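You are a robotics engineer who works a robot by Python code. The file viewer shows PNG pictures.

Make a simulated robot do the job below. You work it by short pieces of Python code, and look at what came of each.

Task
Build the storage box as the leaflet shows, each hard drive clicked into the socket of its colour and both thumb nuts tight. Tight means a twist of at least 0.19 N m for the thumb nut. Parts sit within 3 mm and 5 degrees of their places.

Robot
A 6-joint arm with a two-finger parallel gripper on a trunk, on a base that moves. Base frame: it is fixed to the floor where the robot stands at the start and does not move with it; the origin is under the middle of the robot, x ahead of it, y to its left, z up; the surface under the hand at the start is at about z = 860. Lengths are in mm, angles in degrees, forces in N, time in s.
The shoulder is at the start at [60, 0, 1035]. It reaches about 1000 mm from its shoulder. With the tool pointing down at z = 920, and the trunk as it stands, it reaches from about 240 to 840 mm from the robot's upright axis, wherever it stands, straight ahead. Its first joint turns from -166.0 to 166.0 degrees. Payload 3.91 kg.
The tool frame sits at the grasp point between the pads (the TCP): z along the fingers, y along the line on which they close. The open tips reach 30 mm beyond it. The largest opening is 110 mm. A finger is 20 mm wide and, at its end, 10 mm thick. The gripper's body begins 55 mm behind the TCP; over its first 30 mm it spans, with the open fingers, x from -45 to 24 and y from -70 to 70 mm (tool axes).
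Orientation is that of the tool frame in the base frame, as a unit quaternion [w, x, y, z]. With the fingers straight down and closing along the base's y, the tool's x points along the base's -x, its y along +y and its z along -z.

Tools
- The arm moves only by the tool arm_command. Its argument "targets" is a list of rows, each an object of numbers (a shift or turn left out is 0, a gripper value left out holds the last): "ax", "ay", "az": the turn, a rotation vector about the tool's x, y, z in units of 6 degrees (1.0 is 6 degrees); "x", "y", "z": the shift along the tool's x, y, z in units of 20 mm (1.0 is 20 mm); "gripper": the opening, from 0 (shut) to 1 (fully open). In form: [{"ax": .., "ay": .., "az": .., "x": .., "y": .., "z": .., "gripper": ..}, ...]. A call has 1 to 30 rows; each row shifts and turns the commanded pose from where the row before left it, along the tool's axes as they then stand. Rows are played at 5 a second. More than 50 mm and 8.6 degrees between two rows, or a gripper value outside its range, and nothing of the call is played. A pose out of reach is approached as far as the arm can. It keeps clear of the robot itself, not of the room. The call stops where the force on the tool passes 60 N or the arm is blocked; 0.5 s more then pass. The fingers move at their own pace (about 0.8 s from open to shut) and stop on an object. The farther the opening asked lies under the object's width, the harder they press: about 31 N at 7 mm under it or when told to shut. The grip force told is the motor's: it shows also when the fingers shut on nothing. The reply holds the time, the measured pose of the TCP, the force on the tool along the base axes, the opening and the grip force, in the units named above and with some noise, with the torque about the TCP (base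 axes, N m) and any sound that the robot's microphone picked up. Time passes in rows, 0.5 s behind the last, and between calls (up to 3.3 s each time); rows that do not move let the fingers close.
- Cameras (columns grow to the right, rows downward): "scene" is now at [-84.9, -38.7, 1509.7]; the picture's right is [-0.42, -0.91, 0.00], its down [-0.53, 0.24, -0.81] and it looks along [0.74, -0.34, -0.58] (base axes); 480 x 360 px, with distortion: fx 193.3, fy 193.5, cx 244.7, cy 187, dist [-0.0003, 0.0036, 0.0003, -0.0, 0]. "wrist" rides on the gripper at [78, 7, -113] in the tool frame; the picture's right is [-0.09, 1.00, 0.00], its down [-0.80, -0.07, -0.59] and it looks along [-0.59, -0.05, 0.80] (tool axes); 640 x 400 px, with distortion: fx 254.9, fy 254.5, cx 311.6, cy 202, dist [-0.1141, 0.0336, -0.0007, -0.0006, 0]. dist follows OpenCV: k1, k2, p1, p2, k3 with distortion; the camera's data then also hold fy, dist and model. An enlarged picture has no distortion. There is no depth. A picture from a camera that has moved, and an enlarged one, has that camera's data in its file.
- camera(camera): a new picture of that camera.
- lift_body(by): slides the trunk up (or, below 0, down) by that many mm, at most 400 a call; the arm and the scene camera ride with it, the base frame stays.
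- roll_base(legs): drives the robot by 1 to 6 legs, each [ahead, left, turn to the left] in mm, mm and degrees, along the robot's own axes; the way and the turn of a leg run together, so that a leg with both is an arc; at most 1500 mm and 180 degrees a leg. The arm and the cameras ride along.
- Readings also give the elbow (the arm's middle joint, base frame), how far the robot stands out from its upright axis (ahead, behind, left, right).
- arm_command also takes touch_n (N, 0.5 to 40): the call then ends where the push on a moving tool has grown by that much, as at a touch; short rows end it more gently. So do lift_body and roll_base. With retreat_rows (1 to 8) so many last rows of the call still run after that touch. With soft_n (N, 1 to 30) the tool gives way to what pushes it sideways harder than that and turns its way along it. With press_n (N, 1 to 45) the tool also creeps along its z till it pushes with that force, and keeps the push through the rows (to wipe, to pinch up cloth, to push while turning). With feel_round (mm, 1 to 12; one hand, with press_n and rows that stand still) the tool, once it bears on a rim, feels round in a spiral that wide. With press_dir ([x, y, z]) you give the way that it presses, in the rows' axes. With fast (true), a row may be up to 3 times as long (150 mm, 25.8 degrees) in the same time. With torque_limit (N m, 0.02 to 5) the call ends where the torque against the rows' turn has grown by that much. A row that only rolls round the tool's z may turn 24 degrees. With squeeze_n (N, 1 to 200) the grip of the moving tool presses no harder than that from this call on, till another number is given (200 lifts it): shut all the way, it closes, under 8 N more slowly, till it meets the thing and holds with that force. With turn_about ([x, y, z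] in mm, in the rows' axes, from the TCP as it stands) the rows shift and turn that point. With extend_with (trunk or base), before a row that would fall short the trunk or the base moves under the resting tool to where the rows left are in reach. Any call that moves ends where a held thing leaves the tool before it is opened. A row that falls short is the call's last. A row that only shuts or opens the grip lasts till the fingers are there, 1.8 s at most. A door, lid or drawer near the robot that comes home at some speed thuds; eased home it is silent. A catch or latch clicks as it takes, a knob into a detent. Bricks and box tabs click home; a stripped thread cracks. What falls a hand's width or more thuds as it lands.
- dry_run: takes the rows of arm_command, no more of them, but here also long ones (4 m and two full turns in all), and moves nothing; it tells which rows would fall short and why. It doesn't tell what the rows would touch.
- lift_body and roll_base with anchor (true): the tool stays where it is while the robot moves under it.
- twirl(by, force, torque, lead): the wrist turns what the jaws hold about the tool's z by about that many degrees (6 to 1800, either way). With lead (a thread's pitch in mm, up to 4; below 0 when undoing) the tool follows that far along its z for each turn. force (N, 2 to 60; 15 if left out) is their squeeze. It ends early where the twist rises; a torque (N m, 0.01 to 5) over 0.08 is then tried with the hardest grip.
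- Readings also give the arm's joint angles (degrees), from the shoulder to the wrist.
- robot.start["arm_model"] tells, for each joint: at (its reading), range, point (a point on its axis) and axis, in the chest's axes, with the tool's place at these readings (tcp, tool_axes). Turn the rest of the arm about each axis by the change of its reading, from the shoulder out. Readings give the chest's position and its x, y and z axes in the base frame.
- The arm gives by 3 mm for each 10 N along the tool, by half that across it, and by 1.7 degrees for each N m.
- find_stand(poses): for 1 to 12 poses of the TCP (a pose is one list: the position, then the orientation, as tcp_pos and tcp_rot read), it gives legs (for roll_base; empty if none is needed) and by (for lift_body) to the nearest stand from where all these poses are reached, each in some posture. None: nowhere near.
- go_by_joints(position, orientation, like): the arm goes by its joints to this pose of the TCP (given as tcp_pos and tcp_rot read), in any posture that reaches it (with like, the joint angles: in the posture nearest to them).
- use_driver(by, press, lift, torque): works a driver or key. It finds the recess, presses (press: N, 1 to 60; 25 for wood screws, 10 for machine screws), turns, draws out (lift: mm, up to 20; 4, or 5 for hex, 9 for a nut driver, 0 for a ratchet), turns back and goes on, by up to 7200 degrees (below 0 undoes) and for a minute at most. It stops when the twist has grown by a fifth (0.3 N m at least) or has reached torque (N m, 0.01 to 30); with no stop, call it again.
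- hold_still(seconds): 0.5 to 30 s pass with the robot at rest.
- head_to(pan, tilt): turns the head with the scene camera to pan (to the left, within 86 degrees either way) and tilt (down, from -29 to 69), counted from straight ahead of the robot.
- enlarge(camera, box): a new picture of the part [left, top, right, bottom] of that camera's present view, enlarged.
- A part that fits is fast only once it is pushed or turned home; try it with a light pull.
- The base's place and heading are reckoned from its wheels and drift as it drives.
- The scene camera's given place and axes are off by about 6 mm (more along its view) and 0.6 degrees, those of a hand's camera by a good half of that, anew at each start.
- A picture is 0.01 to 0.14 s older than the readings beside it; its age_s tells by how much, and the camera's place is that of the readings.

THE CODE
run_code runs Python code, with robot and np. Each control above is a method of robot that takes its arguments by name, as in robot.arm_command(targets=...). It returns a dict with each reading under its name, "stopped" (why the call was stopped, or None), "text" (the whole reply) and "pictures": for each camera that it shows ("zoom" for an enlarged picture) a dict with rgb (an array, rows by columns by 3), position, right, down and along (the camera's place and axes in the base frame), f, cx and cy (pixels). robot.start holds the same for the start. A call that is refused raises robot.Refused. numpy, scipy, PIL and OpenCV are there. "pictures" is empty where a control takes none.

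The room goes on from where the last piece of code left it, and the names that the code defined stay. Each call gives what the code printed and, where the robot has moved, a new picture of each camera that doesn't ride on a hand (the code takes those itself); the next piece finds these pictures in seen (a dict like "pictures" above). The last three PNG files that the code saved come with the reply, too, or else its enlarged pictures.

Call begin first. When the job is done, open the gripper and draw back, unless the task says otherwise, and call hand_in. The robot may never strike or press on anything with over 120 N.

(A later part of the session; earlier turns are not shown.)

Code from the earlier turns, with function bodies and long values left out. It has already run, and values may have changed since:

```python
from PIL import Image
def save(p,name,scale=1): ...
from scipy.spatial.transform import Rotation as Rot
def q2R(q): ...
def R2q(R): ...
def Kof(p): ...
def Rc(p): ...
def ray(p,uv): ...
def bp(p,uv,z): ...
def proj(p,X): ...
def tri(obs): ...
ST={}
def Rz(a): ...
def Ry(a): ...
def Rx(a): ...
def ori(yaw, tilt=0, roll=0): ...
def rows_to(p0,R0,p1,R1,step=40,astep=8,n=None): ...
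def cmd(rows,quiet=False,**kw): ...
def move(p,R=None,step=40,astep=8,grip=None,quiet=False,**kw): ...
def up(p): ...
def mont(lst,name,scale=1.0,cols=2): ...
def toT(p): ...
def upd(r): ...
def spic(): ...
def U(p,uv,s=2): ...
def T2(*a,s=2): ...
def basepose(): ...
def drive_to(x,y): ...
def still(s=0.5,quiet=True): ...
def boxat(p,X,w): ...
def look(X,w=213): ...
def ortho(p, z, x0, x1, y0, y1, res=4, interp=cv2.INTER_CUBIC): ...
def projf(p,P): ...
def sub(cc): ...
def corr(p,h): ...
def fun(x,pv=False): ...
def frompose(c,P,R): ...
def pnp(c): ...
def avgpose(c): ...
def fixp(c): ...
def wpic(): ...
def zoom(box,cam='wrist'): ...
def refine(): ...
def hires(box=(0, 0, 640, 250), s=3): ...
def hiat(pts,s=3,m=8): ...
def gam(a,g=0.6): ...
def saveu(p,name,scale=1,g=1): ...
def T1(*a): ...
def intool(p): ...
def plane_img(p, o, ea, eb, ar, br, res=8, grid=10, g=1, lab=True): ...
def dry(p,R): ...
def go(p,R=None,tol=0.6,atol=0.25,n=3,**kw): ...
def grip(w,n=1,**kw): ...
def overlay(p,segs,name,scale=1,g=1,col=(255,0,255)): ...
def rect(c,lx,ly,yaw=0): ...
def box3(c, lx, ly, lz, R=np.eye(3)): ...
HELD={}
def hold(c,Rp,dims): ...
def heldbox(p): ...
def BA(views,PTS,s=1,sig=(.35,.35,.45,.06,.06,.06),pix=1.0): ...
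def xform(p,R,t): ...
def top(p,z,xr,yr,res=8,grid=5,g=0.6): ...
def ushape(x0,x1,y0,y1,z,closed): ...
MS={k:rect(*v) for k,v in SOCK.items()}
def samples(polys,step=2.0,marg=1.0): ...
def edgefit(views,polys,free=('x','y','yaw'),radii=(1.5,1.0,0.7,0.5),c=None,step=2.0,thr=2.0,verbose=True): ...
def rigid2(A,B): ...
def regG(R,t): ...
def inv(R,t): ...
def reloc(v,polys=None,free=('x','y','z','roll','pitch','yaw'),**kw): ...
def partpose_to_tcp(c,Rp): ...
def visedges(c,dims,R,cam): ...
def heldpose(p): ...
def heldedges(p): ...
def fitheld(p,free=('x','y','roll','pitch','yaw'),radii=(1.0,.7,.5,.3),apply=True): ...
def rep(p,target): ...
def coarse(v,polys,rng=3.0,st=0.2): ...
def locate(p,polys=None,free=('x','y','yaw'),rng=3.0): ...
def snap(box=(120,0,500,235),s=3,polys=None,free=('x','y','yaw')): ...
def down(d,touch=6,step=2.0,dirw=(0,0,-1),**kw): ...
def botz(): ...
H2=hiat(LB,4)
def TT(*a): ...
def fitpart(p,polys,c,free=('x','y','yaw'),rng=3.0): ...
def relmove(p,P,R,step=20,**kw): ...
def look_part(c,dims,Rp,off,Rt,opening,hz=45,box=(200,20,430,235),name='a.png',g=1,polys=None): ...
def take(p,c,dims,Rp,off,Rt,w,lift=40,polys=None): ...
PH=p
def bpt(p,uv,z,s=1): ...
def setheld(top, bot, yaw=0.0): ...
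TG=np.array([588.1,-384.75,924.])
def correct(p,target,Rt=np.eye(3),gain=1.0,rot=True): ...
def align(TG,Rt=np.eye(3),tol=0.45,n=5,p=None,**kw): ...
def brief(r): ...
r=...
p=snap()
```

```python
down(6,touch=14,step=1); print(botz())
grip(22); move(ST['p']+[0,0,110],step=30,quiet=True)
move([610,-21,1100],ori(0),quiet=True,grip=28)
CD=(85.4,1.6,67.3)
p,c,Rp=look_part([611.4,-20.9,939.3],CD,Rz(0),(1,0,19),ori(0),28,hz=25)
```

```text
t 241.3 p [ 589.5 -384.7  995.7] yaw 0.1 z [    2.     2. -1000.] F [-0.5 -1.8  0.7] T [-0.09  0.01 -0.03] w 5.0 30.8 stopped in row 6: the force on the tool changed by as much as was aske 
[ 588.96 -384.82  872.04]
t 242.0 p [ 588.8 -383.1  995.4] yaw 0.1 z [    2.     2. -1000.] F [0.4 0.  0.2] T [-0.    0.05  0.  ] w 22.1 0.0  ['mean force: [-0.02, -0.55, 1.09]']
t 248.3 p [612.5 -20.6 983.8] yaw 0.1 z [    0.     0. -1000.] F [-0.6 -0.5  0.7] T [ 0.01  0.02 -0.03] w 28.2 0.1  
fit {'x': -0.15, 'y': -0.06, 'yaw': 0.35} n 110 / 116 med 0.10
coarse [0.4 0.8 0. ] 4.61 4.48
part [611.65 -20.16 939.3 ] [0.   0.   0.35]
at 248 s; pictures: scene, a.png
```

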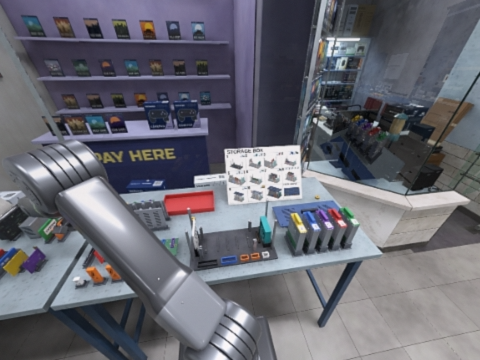

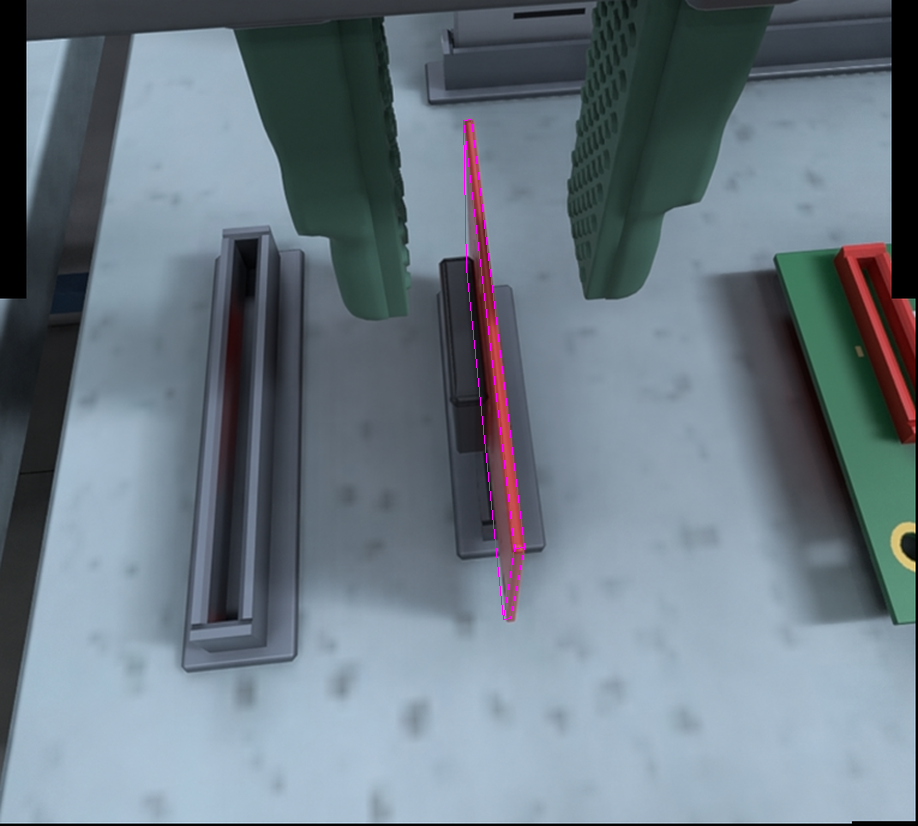

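```python
Image.fromarray(plane_img(H2,[0,-21.4,0],[1,0,0],[0,0,1],(560,665),(945,855),10,5,0.8)).save('b.png')
take(p,c,CD,Rp,(1,0,19),ori(0),2,lift=35); still(quiet=False)
PH=hires((250,10,380,235),6); overlay(PH,heldedges(PH),'a.png',1.0,0.8)
```

```text
t 249.7 p [611.4 -20.4 958. ] yaw 0.1 z [   -0.     2. -1000.] F [-0.2 -0.4  0.1] T [-0.02  0.01  0.  ] w 28.2 0.0  
t 250.9 p [611.5 -20.7 958.2] yaw -0.0 z [    1.    -4. -1000.] F [ 0.2 -0.3 -0.3] T [-0.12 -0.02  0.  ] w 1.1 30.7  ['mean force: [0.02, -0.7, 0.5]']
held [-0.09  0.41 18.8 ]
t 253.2 p [612.3 -21.2 993.2] yaw 0.1 z [   -2.    -2. -1000.] F [-0.4 -0.8 -1.2] T [-0.02  0.01 -0.01] w 1.0 31.1  
t 253.7 p [612.3 -21.4 993.4] yaw 0.1 z [   -2.    -2. -1000.] F [-0.7  0.4 -0.7] T [ 0.01 -0.02  0.  ] w 1.0 31.5  ['mean force: [0.01, -0.03, -0.34]']
at 254 s; pictures: scene, b.png, a.png
```

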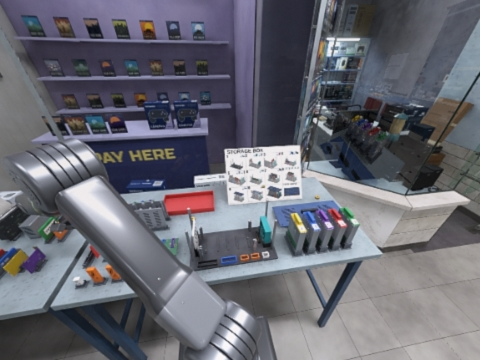

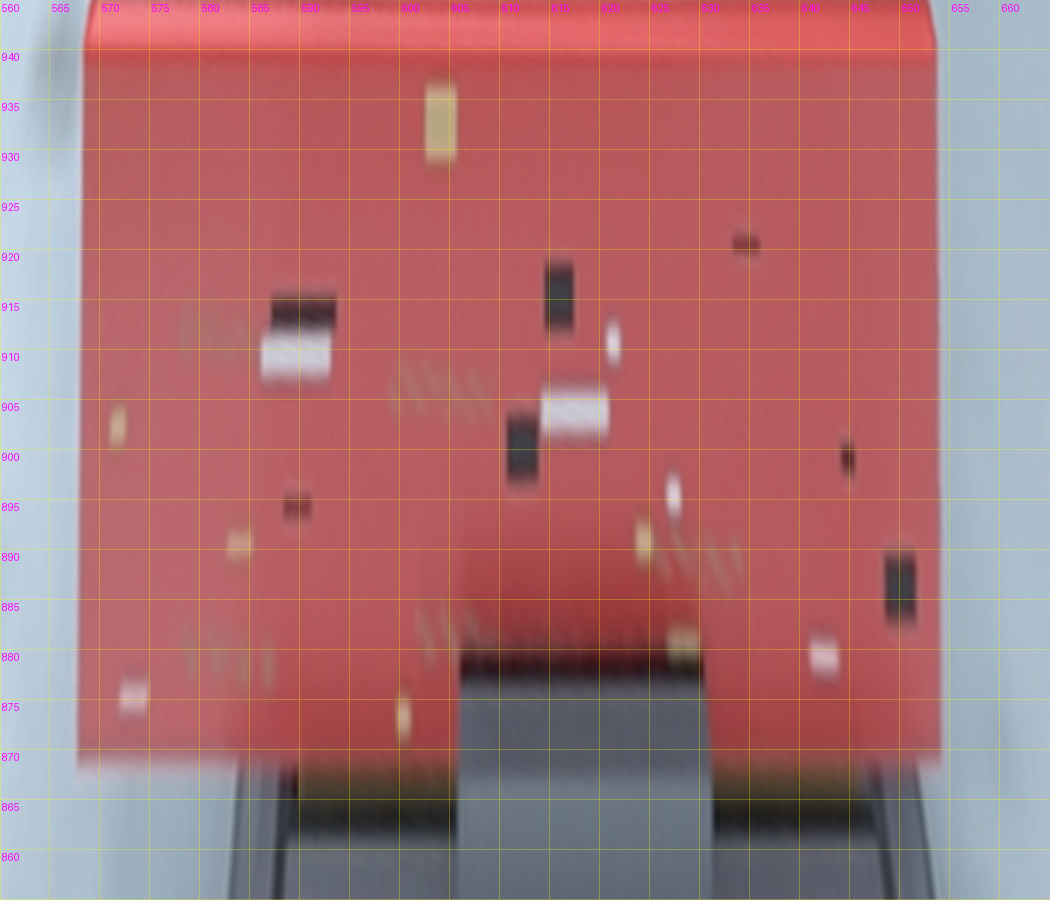

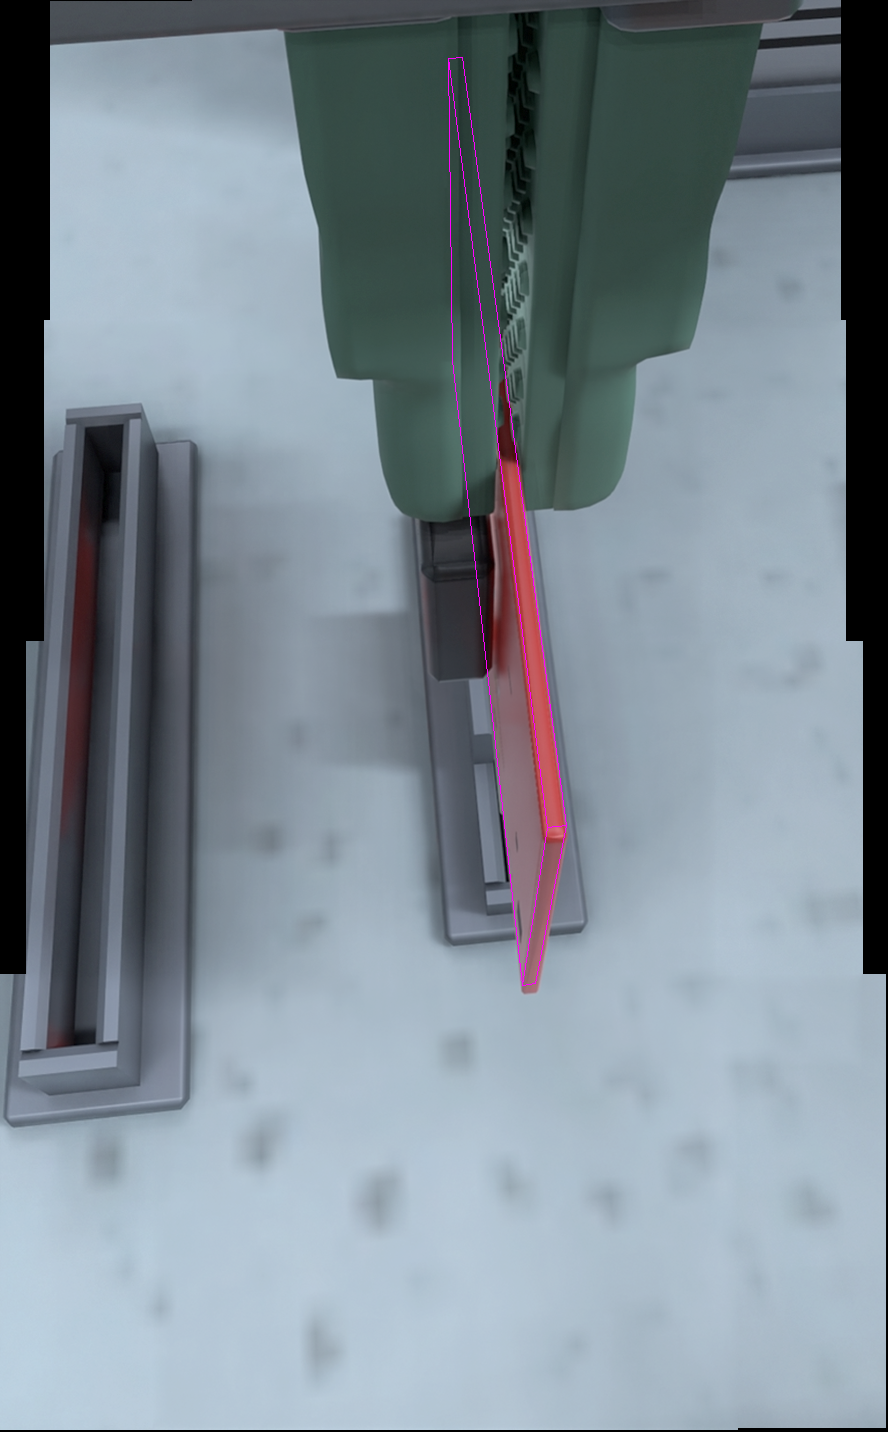

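```python
for uv,z in [((545,837),18.8),((566,835),18.8),((523,993),87.5),((538,992),87.5)]: print(bpt(PH,uv,z))
move([600,-40,1150],ori(0),quiet=True); move([500,-400,1250],ori(20),quiet=True); move([480,-820,1270],ori(50),quiet=True); still()
upd(robot.head_to(pan=-35,tilt=35)); refine()
S=spic(); u,v=projf(S,ST['p']+[0,0,-50])[0]; print(u,v); SZ=zoom([u-40,v-30,u+40,v+30],'scene'); save(SZ,'a.png',2)
```

```text
[43.32  1.21 18.8 ]
[43.32 -0.52 18.8 ]
[43.18  1.11 87.5 ]
[43.24 -0.66 87.5 ]
238.9809615343158 175.75625834301772
at 263 s; pictures: scene, a.png
```

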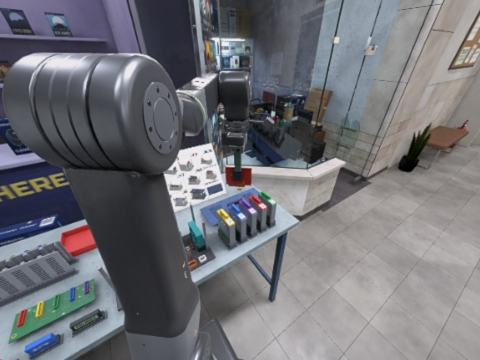

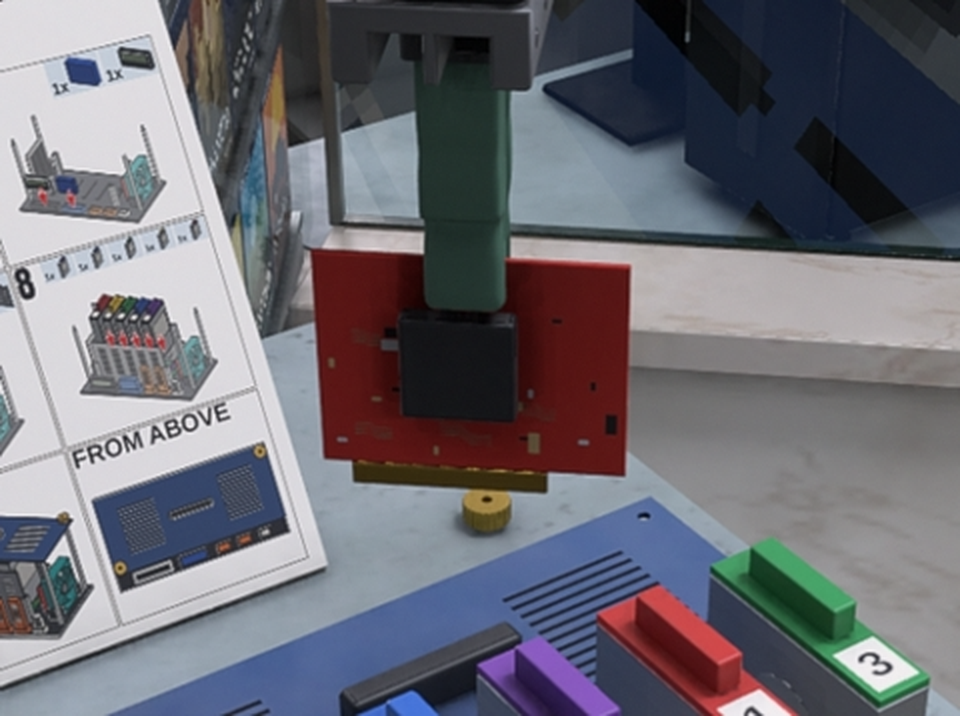

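```python
def bpplane(p,uv,o,n):
    oo,v=ray(p,uv); return oo+v*((np.array(o)-oo)@n)/(v@n)
q={}
for n,uv in dict(TL=(312,250),TR=(630.5,265),BR=(626,476),BL=(324,459),tL=(353.5,481),tR=(547.5,492),tL2=(353,462),tR2=(548,472)).items():
    X=bpplane(SZ,((uv[0]+.5)/2-.5,(uv[1]+.5)/2-.5),ST['p']+ST['R'][:,1]*1.1,ST['R'][:,1]); q[n]=ST['R'].T@(X-ST['p']); print(n,q[n])
```

```text
TL [-44.09   1.1   18.41]
TR [40.45  1.1  18.07]
BR [40.46  1.1  85.15]
BL [-44.76   1.1   85.39]
tL [-36.7    1.1   92.35]
tR [18.49  1.1  92.17]
tL2 [-36.51   1.1   85.83]
tR2 [18.64  1.1  85.34]
at 263 s; pictures: none, as the robot has not moved
```

```python
setheld([-6.2,0.2,18.8],[-6.3,0.1,92.8],0.25); HELD['dims']=(55,1.6,74)
HELD['polys']=[[[-49.5,.8,0],[35.5,.8,0]],[[-49.5,-.8,0],[35.5,-.8,0]],[[-49.5,.8,0],[-49.5,.8,-67],[-49.5,-.8,-67],[-49.5,-.8,0],[-49.5,.8,0]],[[-27.5,.8,-67],[-27.5,.8,-74],[27.5,.8,-74]]]
upd(robot.head_to(pan=-15,tilt=42))
move([590,-647,1180],ori(0),quiet=True)
TG=np.array([596.48,-647.28,882.])
go(*partpose_to_tcp(TG+[0,0,74+30],np.eye(3)),step=25)
p=snap(); rep(p,TG); overlay(p,list(MS.values())+heldedges(p),'a.png',1.2,0.7)
```

```text
t 270.1 p [ 589.5 -646.3 1003.5] yaw 0.7 z [   -1.     5. -1000.] F [-0.   0.4 -0.4] T [-0.03 -0.01  0.  ] w 1.0 30.7  
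loc shift [ 0.27 -0.82  0.  ] score 4.89/4.25 dyaw 0.03
bottom [ 595.97 -645.85  910.45] err [-0.51  1.43] rot [ 0.28 -0.05  0.46]
at 270 s; pictures: scene, a.png
```

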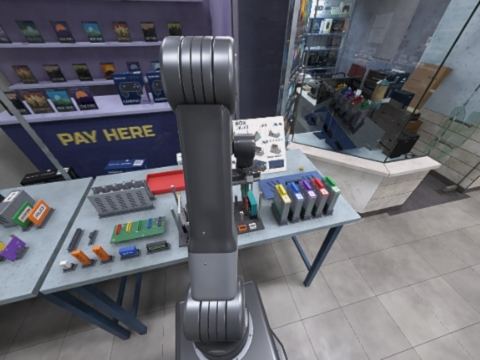

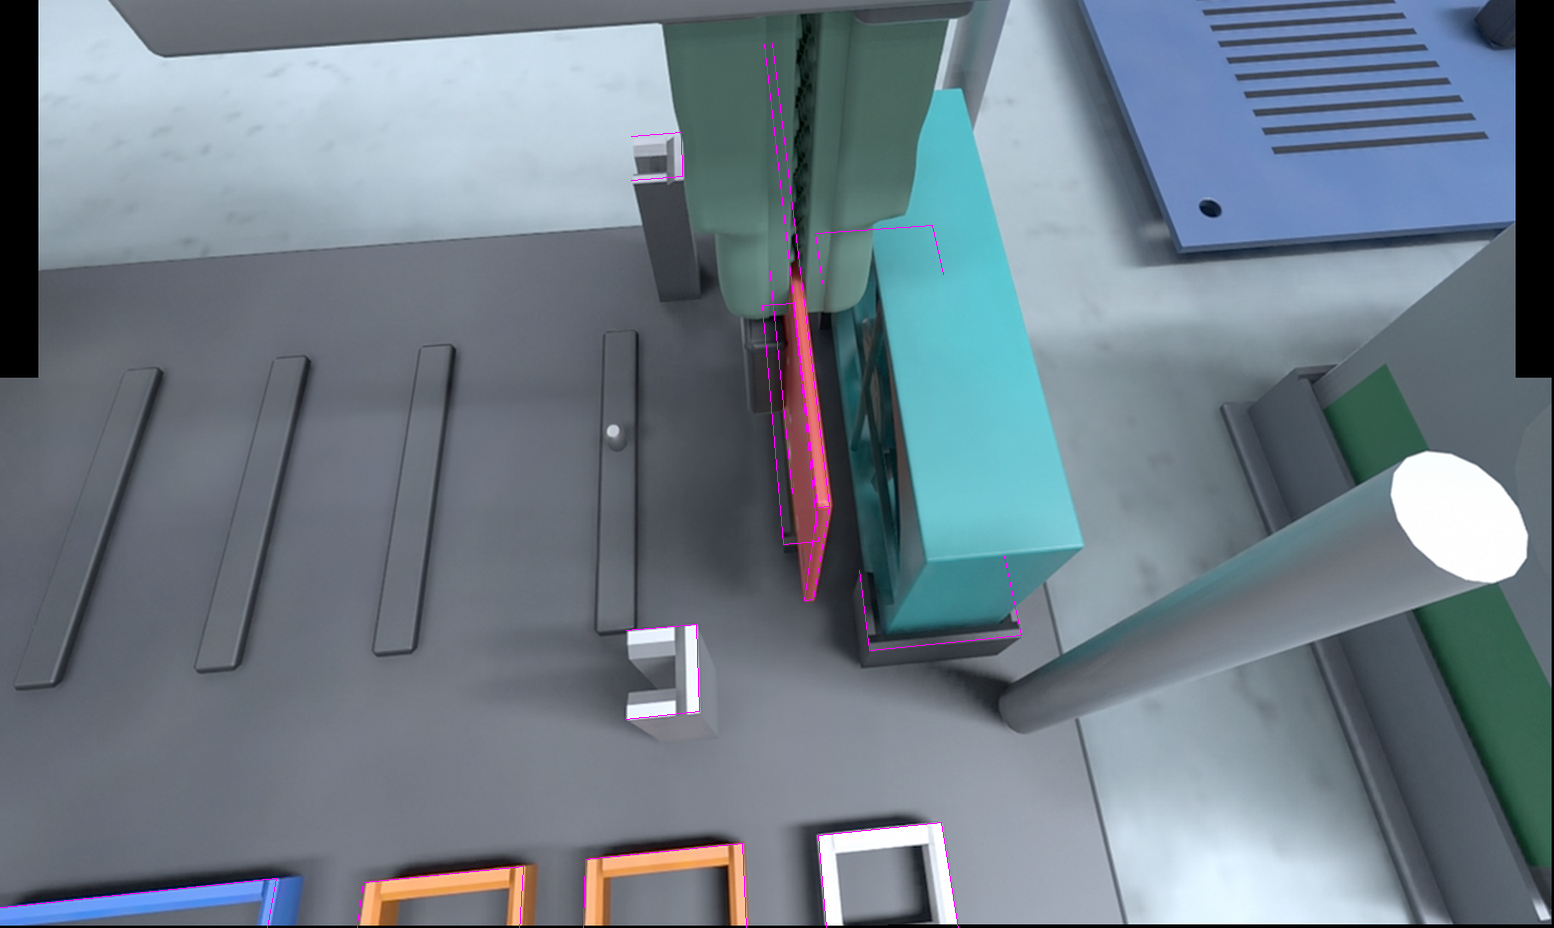

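```python
correct(p,TG+[0,0,14]); p=snap(); rep(p,TG)
p=align(TG,p=p); overlay(p,list(MS.values())+heldedges(p),'a.png',1.2,0.7)
r=down(14,touch=6,step=1); print(botz())
p=snap(); rep(p,TG); overlay(p,list(MS.values())+heldedges(p),'b.png',1.2,0.7)
```

```text
loc shift [0.5  0.75 0.  ] score 4.46/4.04 dyaw -0.02
bottom [ 595.86 -647.4   897.02] err [-0.62 -0.12] rot [-0.33  0.27 -0.06]
loc shift [ 0.43  0.45 -0.  ] score 4.32/3.71 dyaw 0.10
bottom [ 596.71 -647.5   882.45] err [ 0.23 -0.22] rot [-0.28  0.3  -0.02]
t 273.9 p [ 592.7 -648.7  973. ] yaw 0.1 z [   -4.    -3. -1000.] F [ 0.9  0.1 -0.4] T [0.04 0.04 0.04] w 1.0 30.7 stopped in row 6: the force on the tool changed by as much as was aske 
[ 597.61 -648.58  879.93]
loc shift [-0.31  0.85  0.  ] score 4.30/3.65 dyaw 0.11
bottom [ 596.76 -647.59  879.8 ] err [ 0.28 -0.31] rot [-0.24  0.15  0.02]
at 274 s; pictures: scene, a.png, b.png
```

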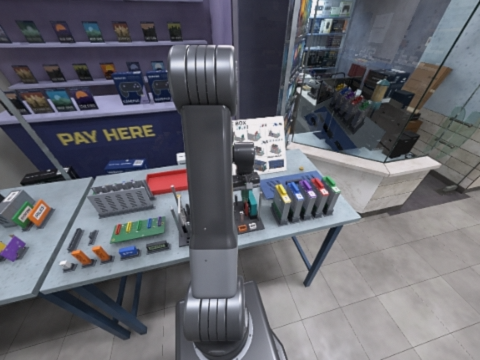

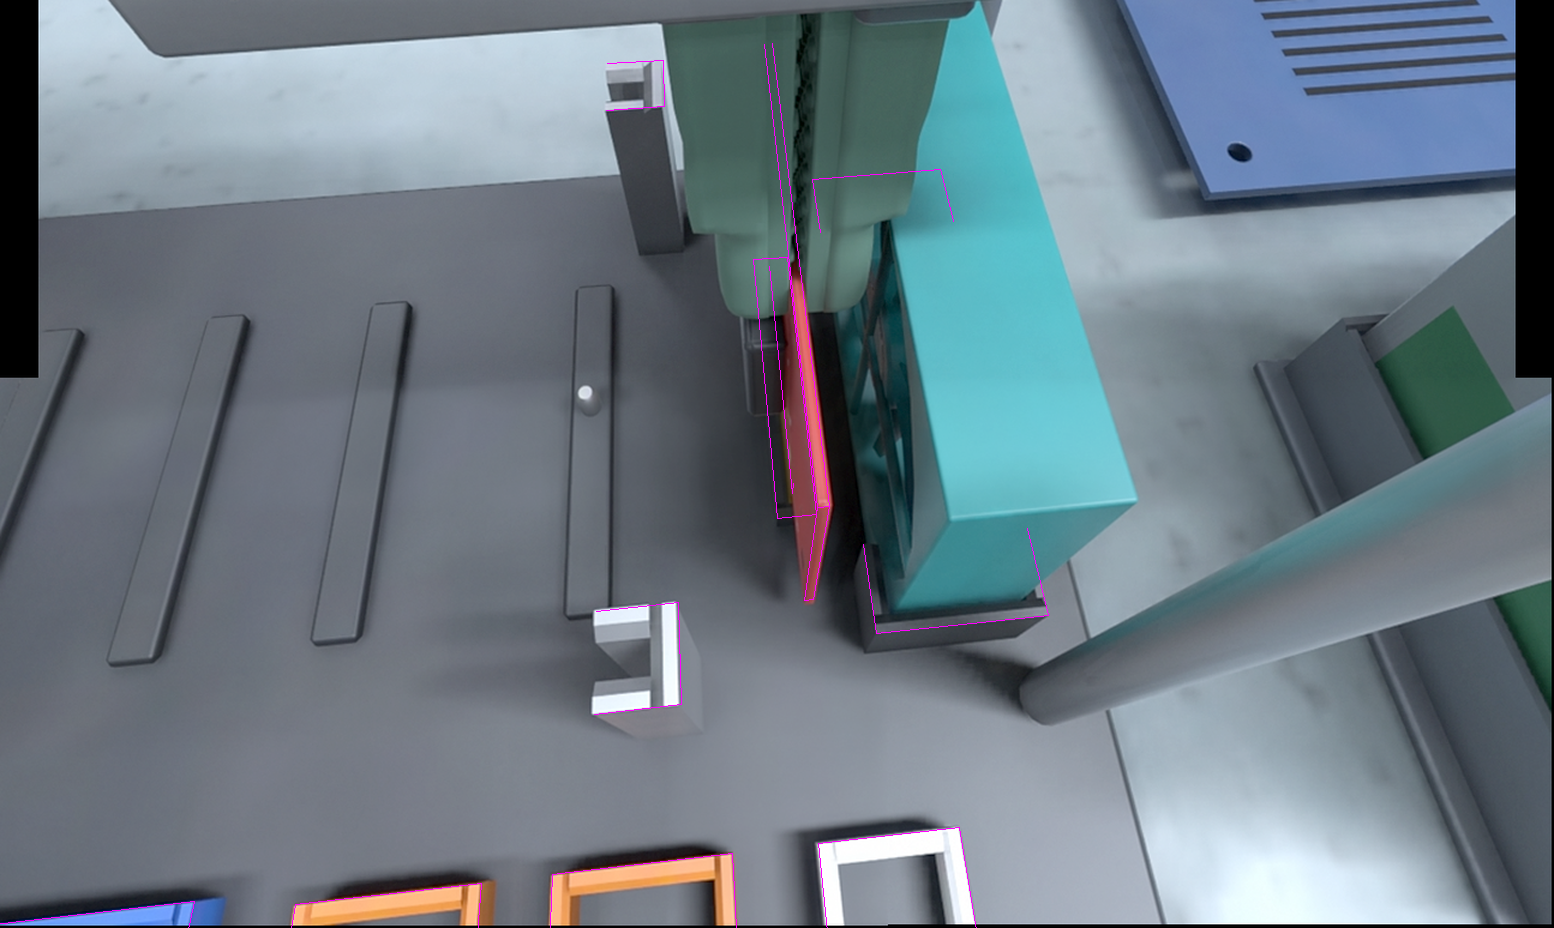

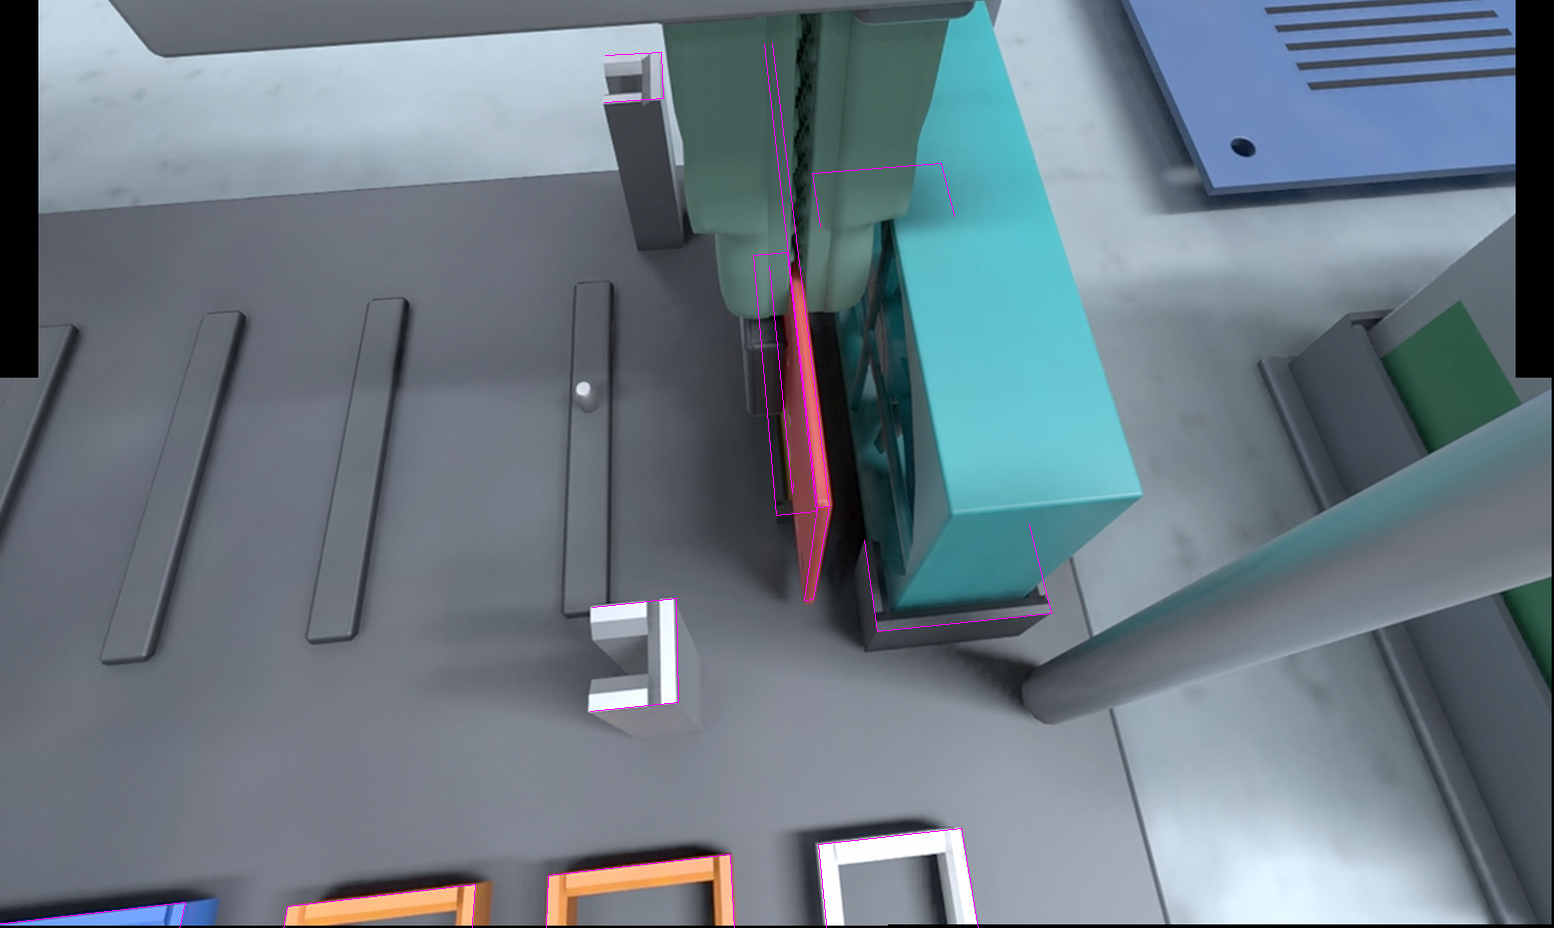

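```python
z=look([575,-647,882],107); z=xform(z,p['tR']@z['tR'].T,p['tcp']-p['tR']@z['tR'].T@z['tcp'])
saveu(z,'a.png',2.2,0.5); overlay(z,[MS['slot']]+heldedges(z),'b.png',2.2,0.5)
S=spic(); u,v=projf(S,[596,-647,900])[0]; print(u,v)
```

```text
245.00765645253313 206.79768041110296
at 274 s; pictures: a.png, b.png
```

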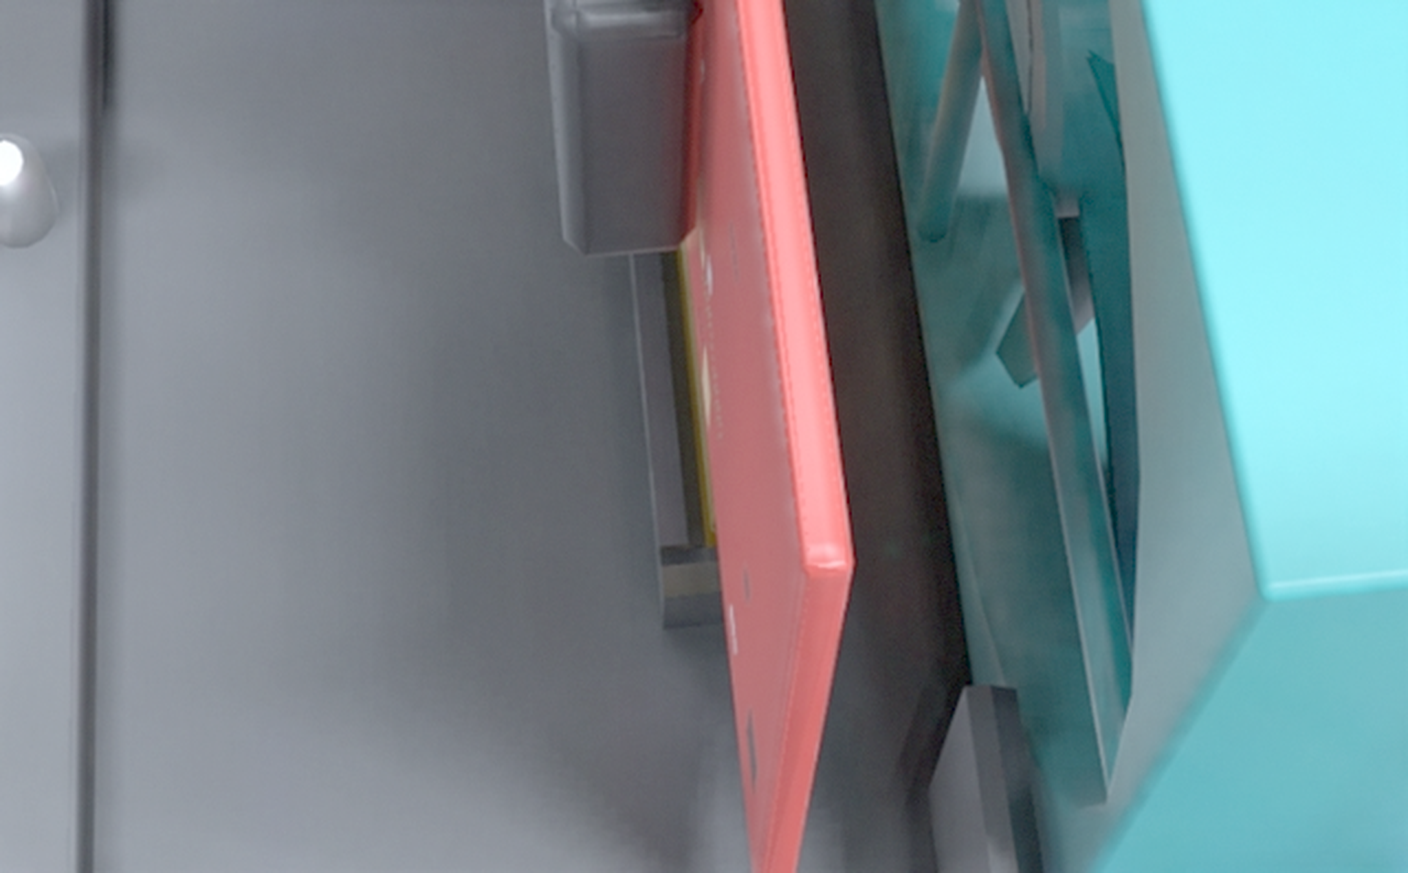

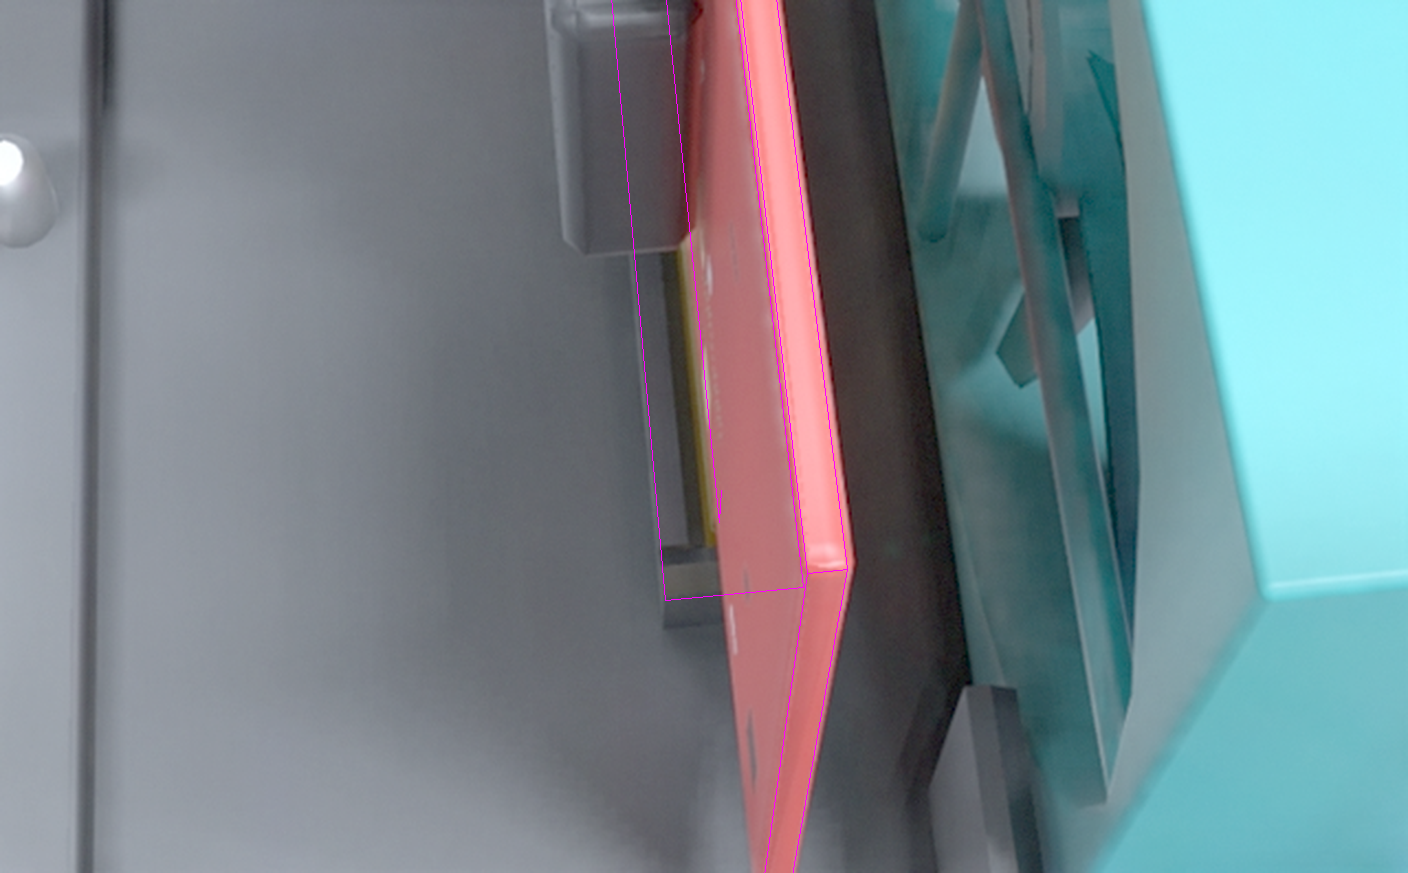

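```python
TG=np.array([595.6,-647.2,882.])
p=align(TG,p=p,tol=0.35)
r=down(14,touch=6,step=1); print(botz())
p=snap(); rep(p,TG)
def zlook(p,X,w=107):
    z=look(X,w); R=p['tR']@z['tR'].T; return xform(z,R,p['tcp']-R@z['tcp'])
z=zlook(p,[575,-647,882]); overlay(z,[MS['slot']]+heldedges(z),'b.png',2,0.5)
```

```text
loc shift [-0.11  0.26  0.  ] score 4.45/3.96 dyaw 0.04
bottom [ 596.49 -647.33  882.1 ] err [ 0.89 -0.13] rot [-0.35 -0.2  -0.06]
loc shift [-0.54  0.64 -0.  ] score 4.56/3.72 dyaw 0.05
bottom [ 596.47 -647.34  882.56] err [ 0.87 -0.14] rot [-0.37 -0.32 -0.06]
loc shift [-0.55  0.63  0.  ] score 4.61/3.75 dyaw 0.05
bottom [ 596.46 -647.31  882.58] err [ 0.86 -0.11] rot [-0.35 -0.47 -0.04]
loc shift [ 0.05  0.69 -0.  ] score 4.66/3.80 dyaw 0.03
bottom [ 596.4  -647.36  882.13] err [ 0.8  -0.16] rot [-0.25 -0.16 -0.06]
loc shift [ 0.08  0.68 -0.  ] score 4.57/3.74 dyaw 0.02
bottom [ 596.36 -647.36  882.15] err [ 0.76 -0.16] rot [-0.25 -0.26 -0.07]
t 278.1 p [ 588.5 -647.2  973.5] yaw 0.1 z [   10.    -3. -1000.] F [ 4.6 -0.4  0. ] T [-0.05 -0.4  -0.03] w 1.0 31.0 stopped in row 6: the force on the tool changed by as much as was aske 
[ 595.84 -647.37  880.41]
loc shift [ 0.45 -0.1  -0.  ] score 4.72/4.32 dyaw 0.00
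bottom [ 596.34 -647.49  880.23] err [ 0.74 -0.29] rot [-0.22 -0.65 -0.12]
at 278 s; pictures: scene, b.png
```

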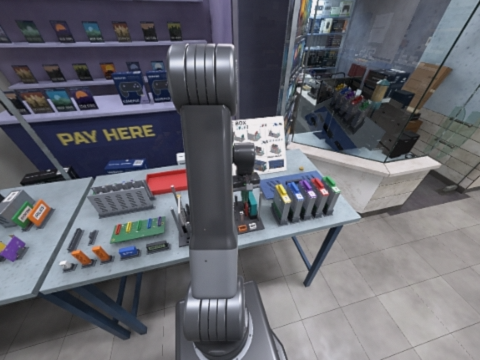

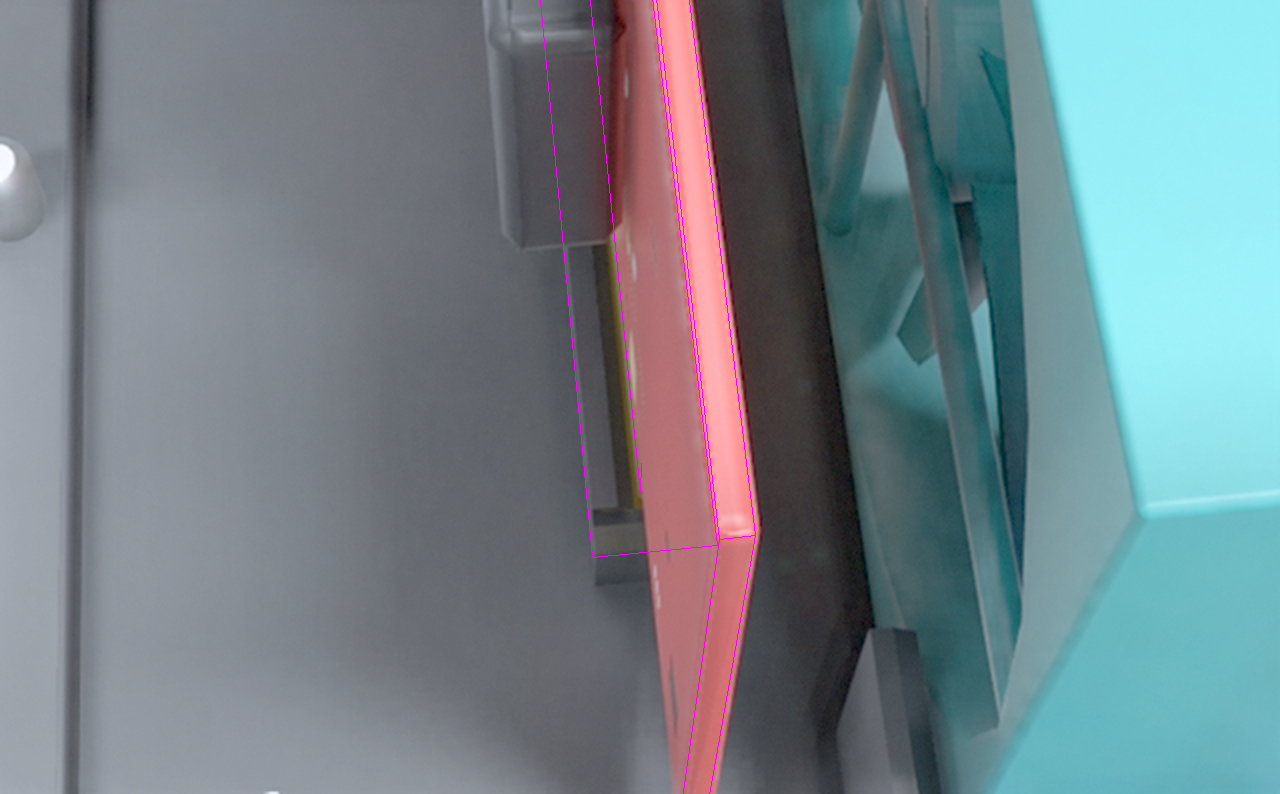

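```python
cmd(rows_to(ST['p'],ST['R'],ST['p']+[2.0,0,0],ST['R'],n=2)); still(1,quiet=False)
p=snap(); rep(p,TG)
p2=locate(hires((120,0,500,235),3),free=('x','y','z','roll','pitch','yaw')); rep(p2,TG)
S=spic(); u,v=projf(S,[596,-647,915])[0]; SZ=zoom([u-40,v-30,u+40,v+30],'scene'); Image.fromarray(gam(SZ['rgb'],0.6)).resize((1440,1080),Image.LANCZOS).save('a.png')
z=zlook(p,[565,-647,890],120); overlay(z,[MS['slot']]+heldedges(z),'b.png',2,0.5)
```

```text
t 278.7 p [ 588.7 -647.6  973.9] yaw 0.1 z [    2.     2. -1000.] F [ 2.  -0.3 -1.2] T [-0.03 -0.26  0.01] w 1.0 31.1  
t 279.7 p [ 588.8 -647.8  973.9] yaw 0.1 z [   -0.     2. -1000.] F [ 3.3 -0.4 -1.8] T [-0.06 -0.35  0.01] w 1.0 31.5  ['mean force: [2.86, -1.46, -0.81]']
loc shift [ 0.3 -0.2  0. ] score 4.69/4.28 dyaw -0.01
bottom [ 595.75 -647.52  880.65] err [ 0.15 -0.32] rot [ 0.04 -0.05 -0.15]
loc shift [ 0.35 -0.3   0.2 ] score 4.69/4.28 dyaw -0.02
bottom [ 595.73 -647.49  880.84] err [ 0.13 -0.29] rot [ 0.12 -0.   -0.16]
at 280 s; pictures: scene, a.png, b.png
```

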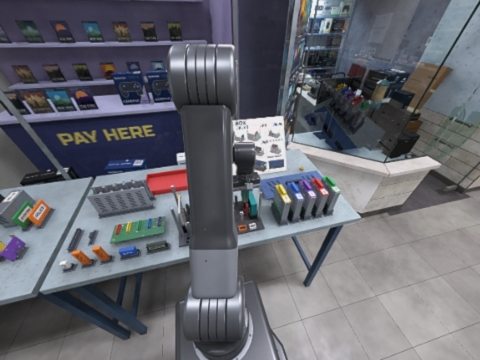

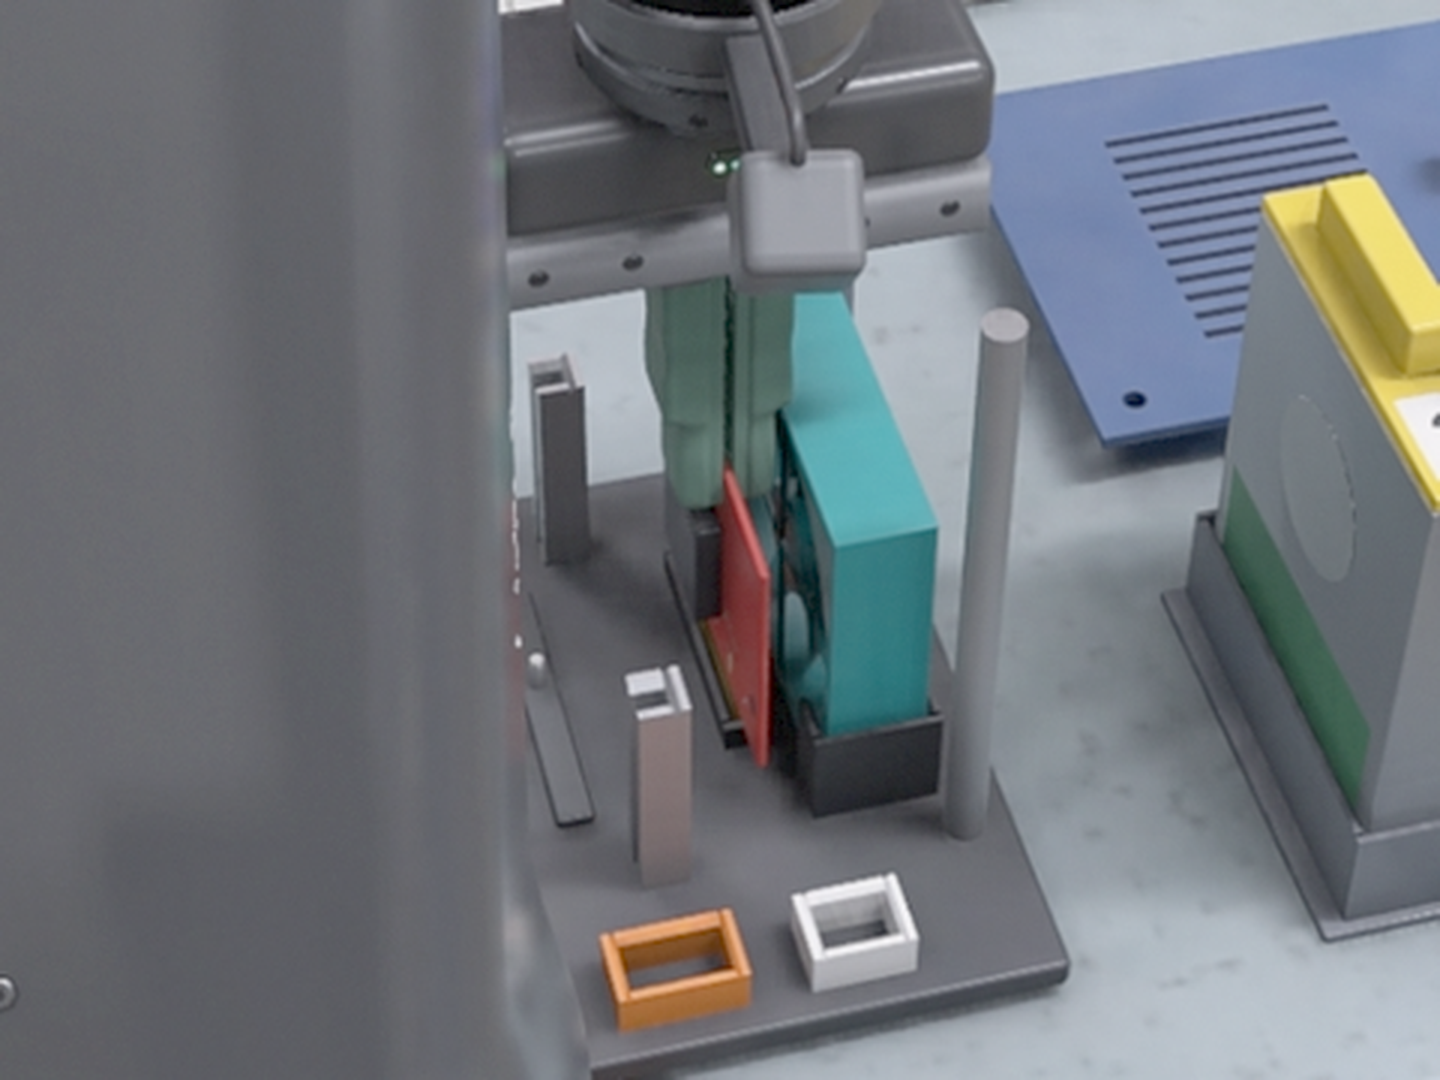

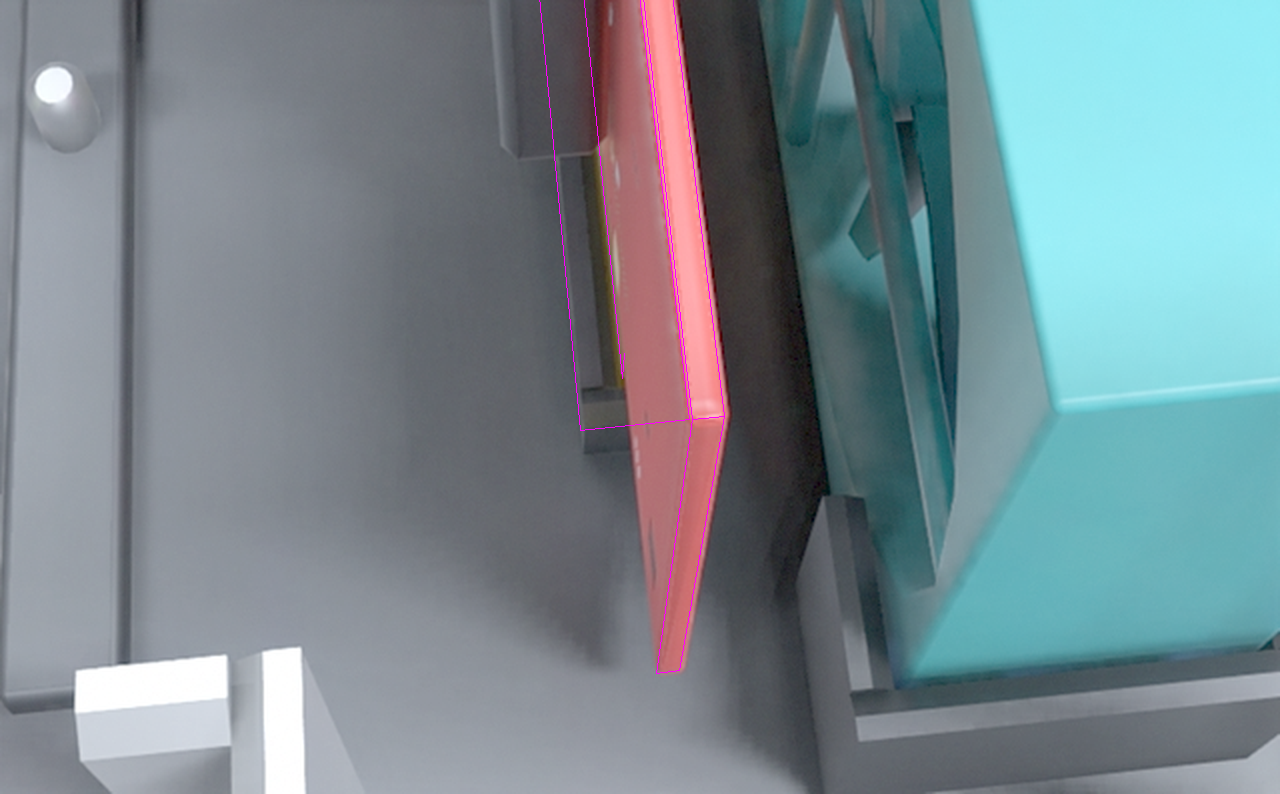

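```python
cmd(rows_to(ST['p'],ST['R'],ST['p']+[1.2,0.3,0],ST['R'],n=2)+[{},{}]); 
r=down(12,touch=18,step=1); print(botz())
p=snap(); rep(p,TG)
z=zlook(p,[565,-647,890],120); overlay(z,[MS['slot']]+heldedges(z),'b.png',2,0.5)
```

```text
t 280.5 p [ 590.5 -648.7  973.2] yaw 0.1 z [   -8.    -1. -1000.] F [ 0.8 -1.7  1.7] T [-0.17 -0.12 -0.04] w 1.0 31.4  ['mean force: [0.45, -1.55, 1.61]']
t 283.1 p [ 590.  -647.4  965.9] yaw 0.2 z [   -4.    -1. -1000.] F [ 1.5 -2.3 14.1] T [-0.17 -0.12  0.01] w 1.0 31.3  ['heard: snap']
[ 595.72 -647.71  874.01]
loc shift [0.19 0.87 0.  ] score 4.36/4.12 dyaw -0.02
bottom [ 595.8  -647.04  874.48] err [0.2  0.16] rot [-0.12  0.16 -0.11]
at 283 s; pictures: scene, b.png
```

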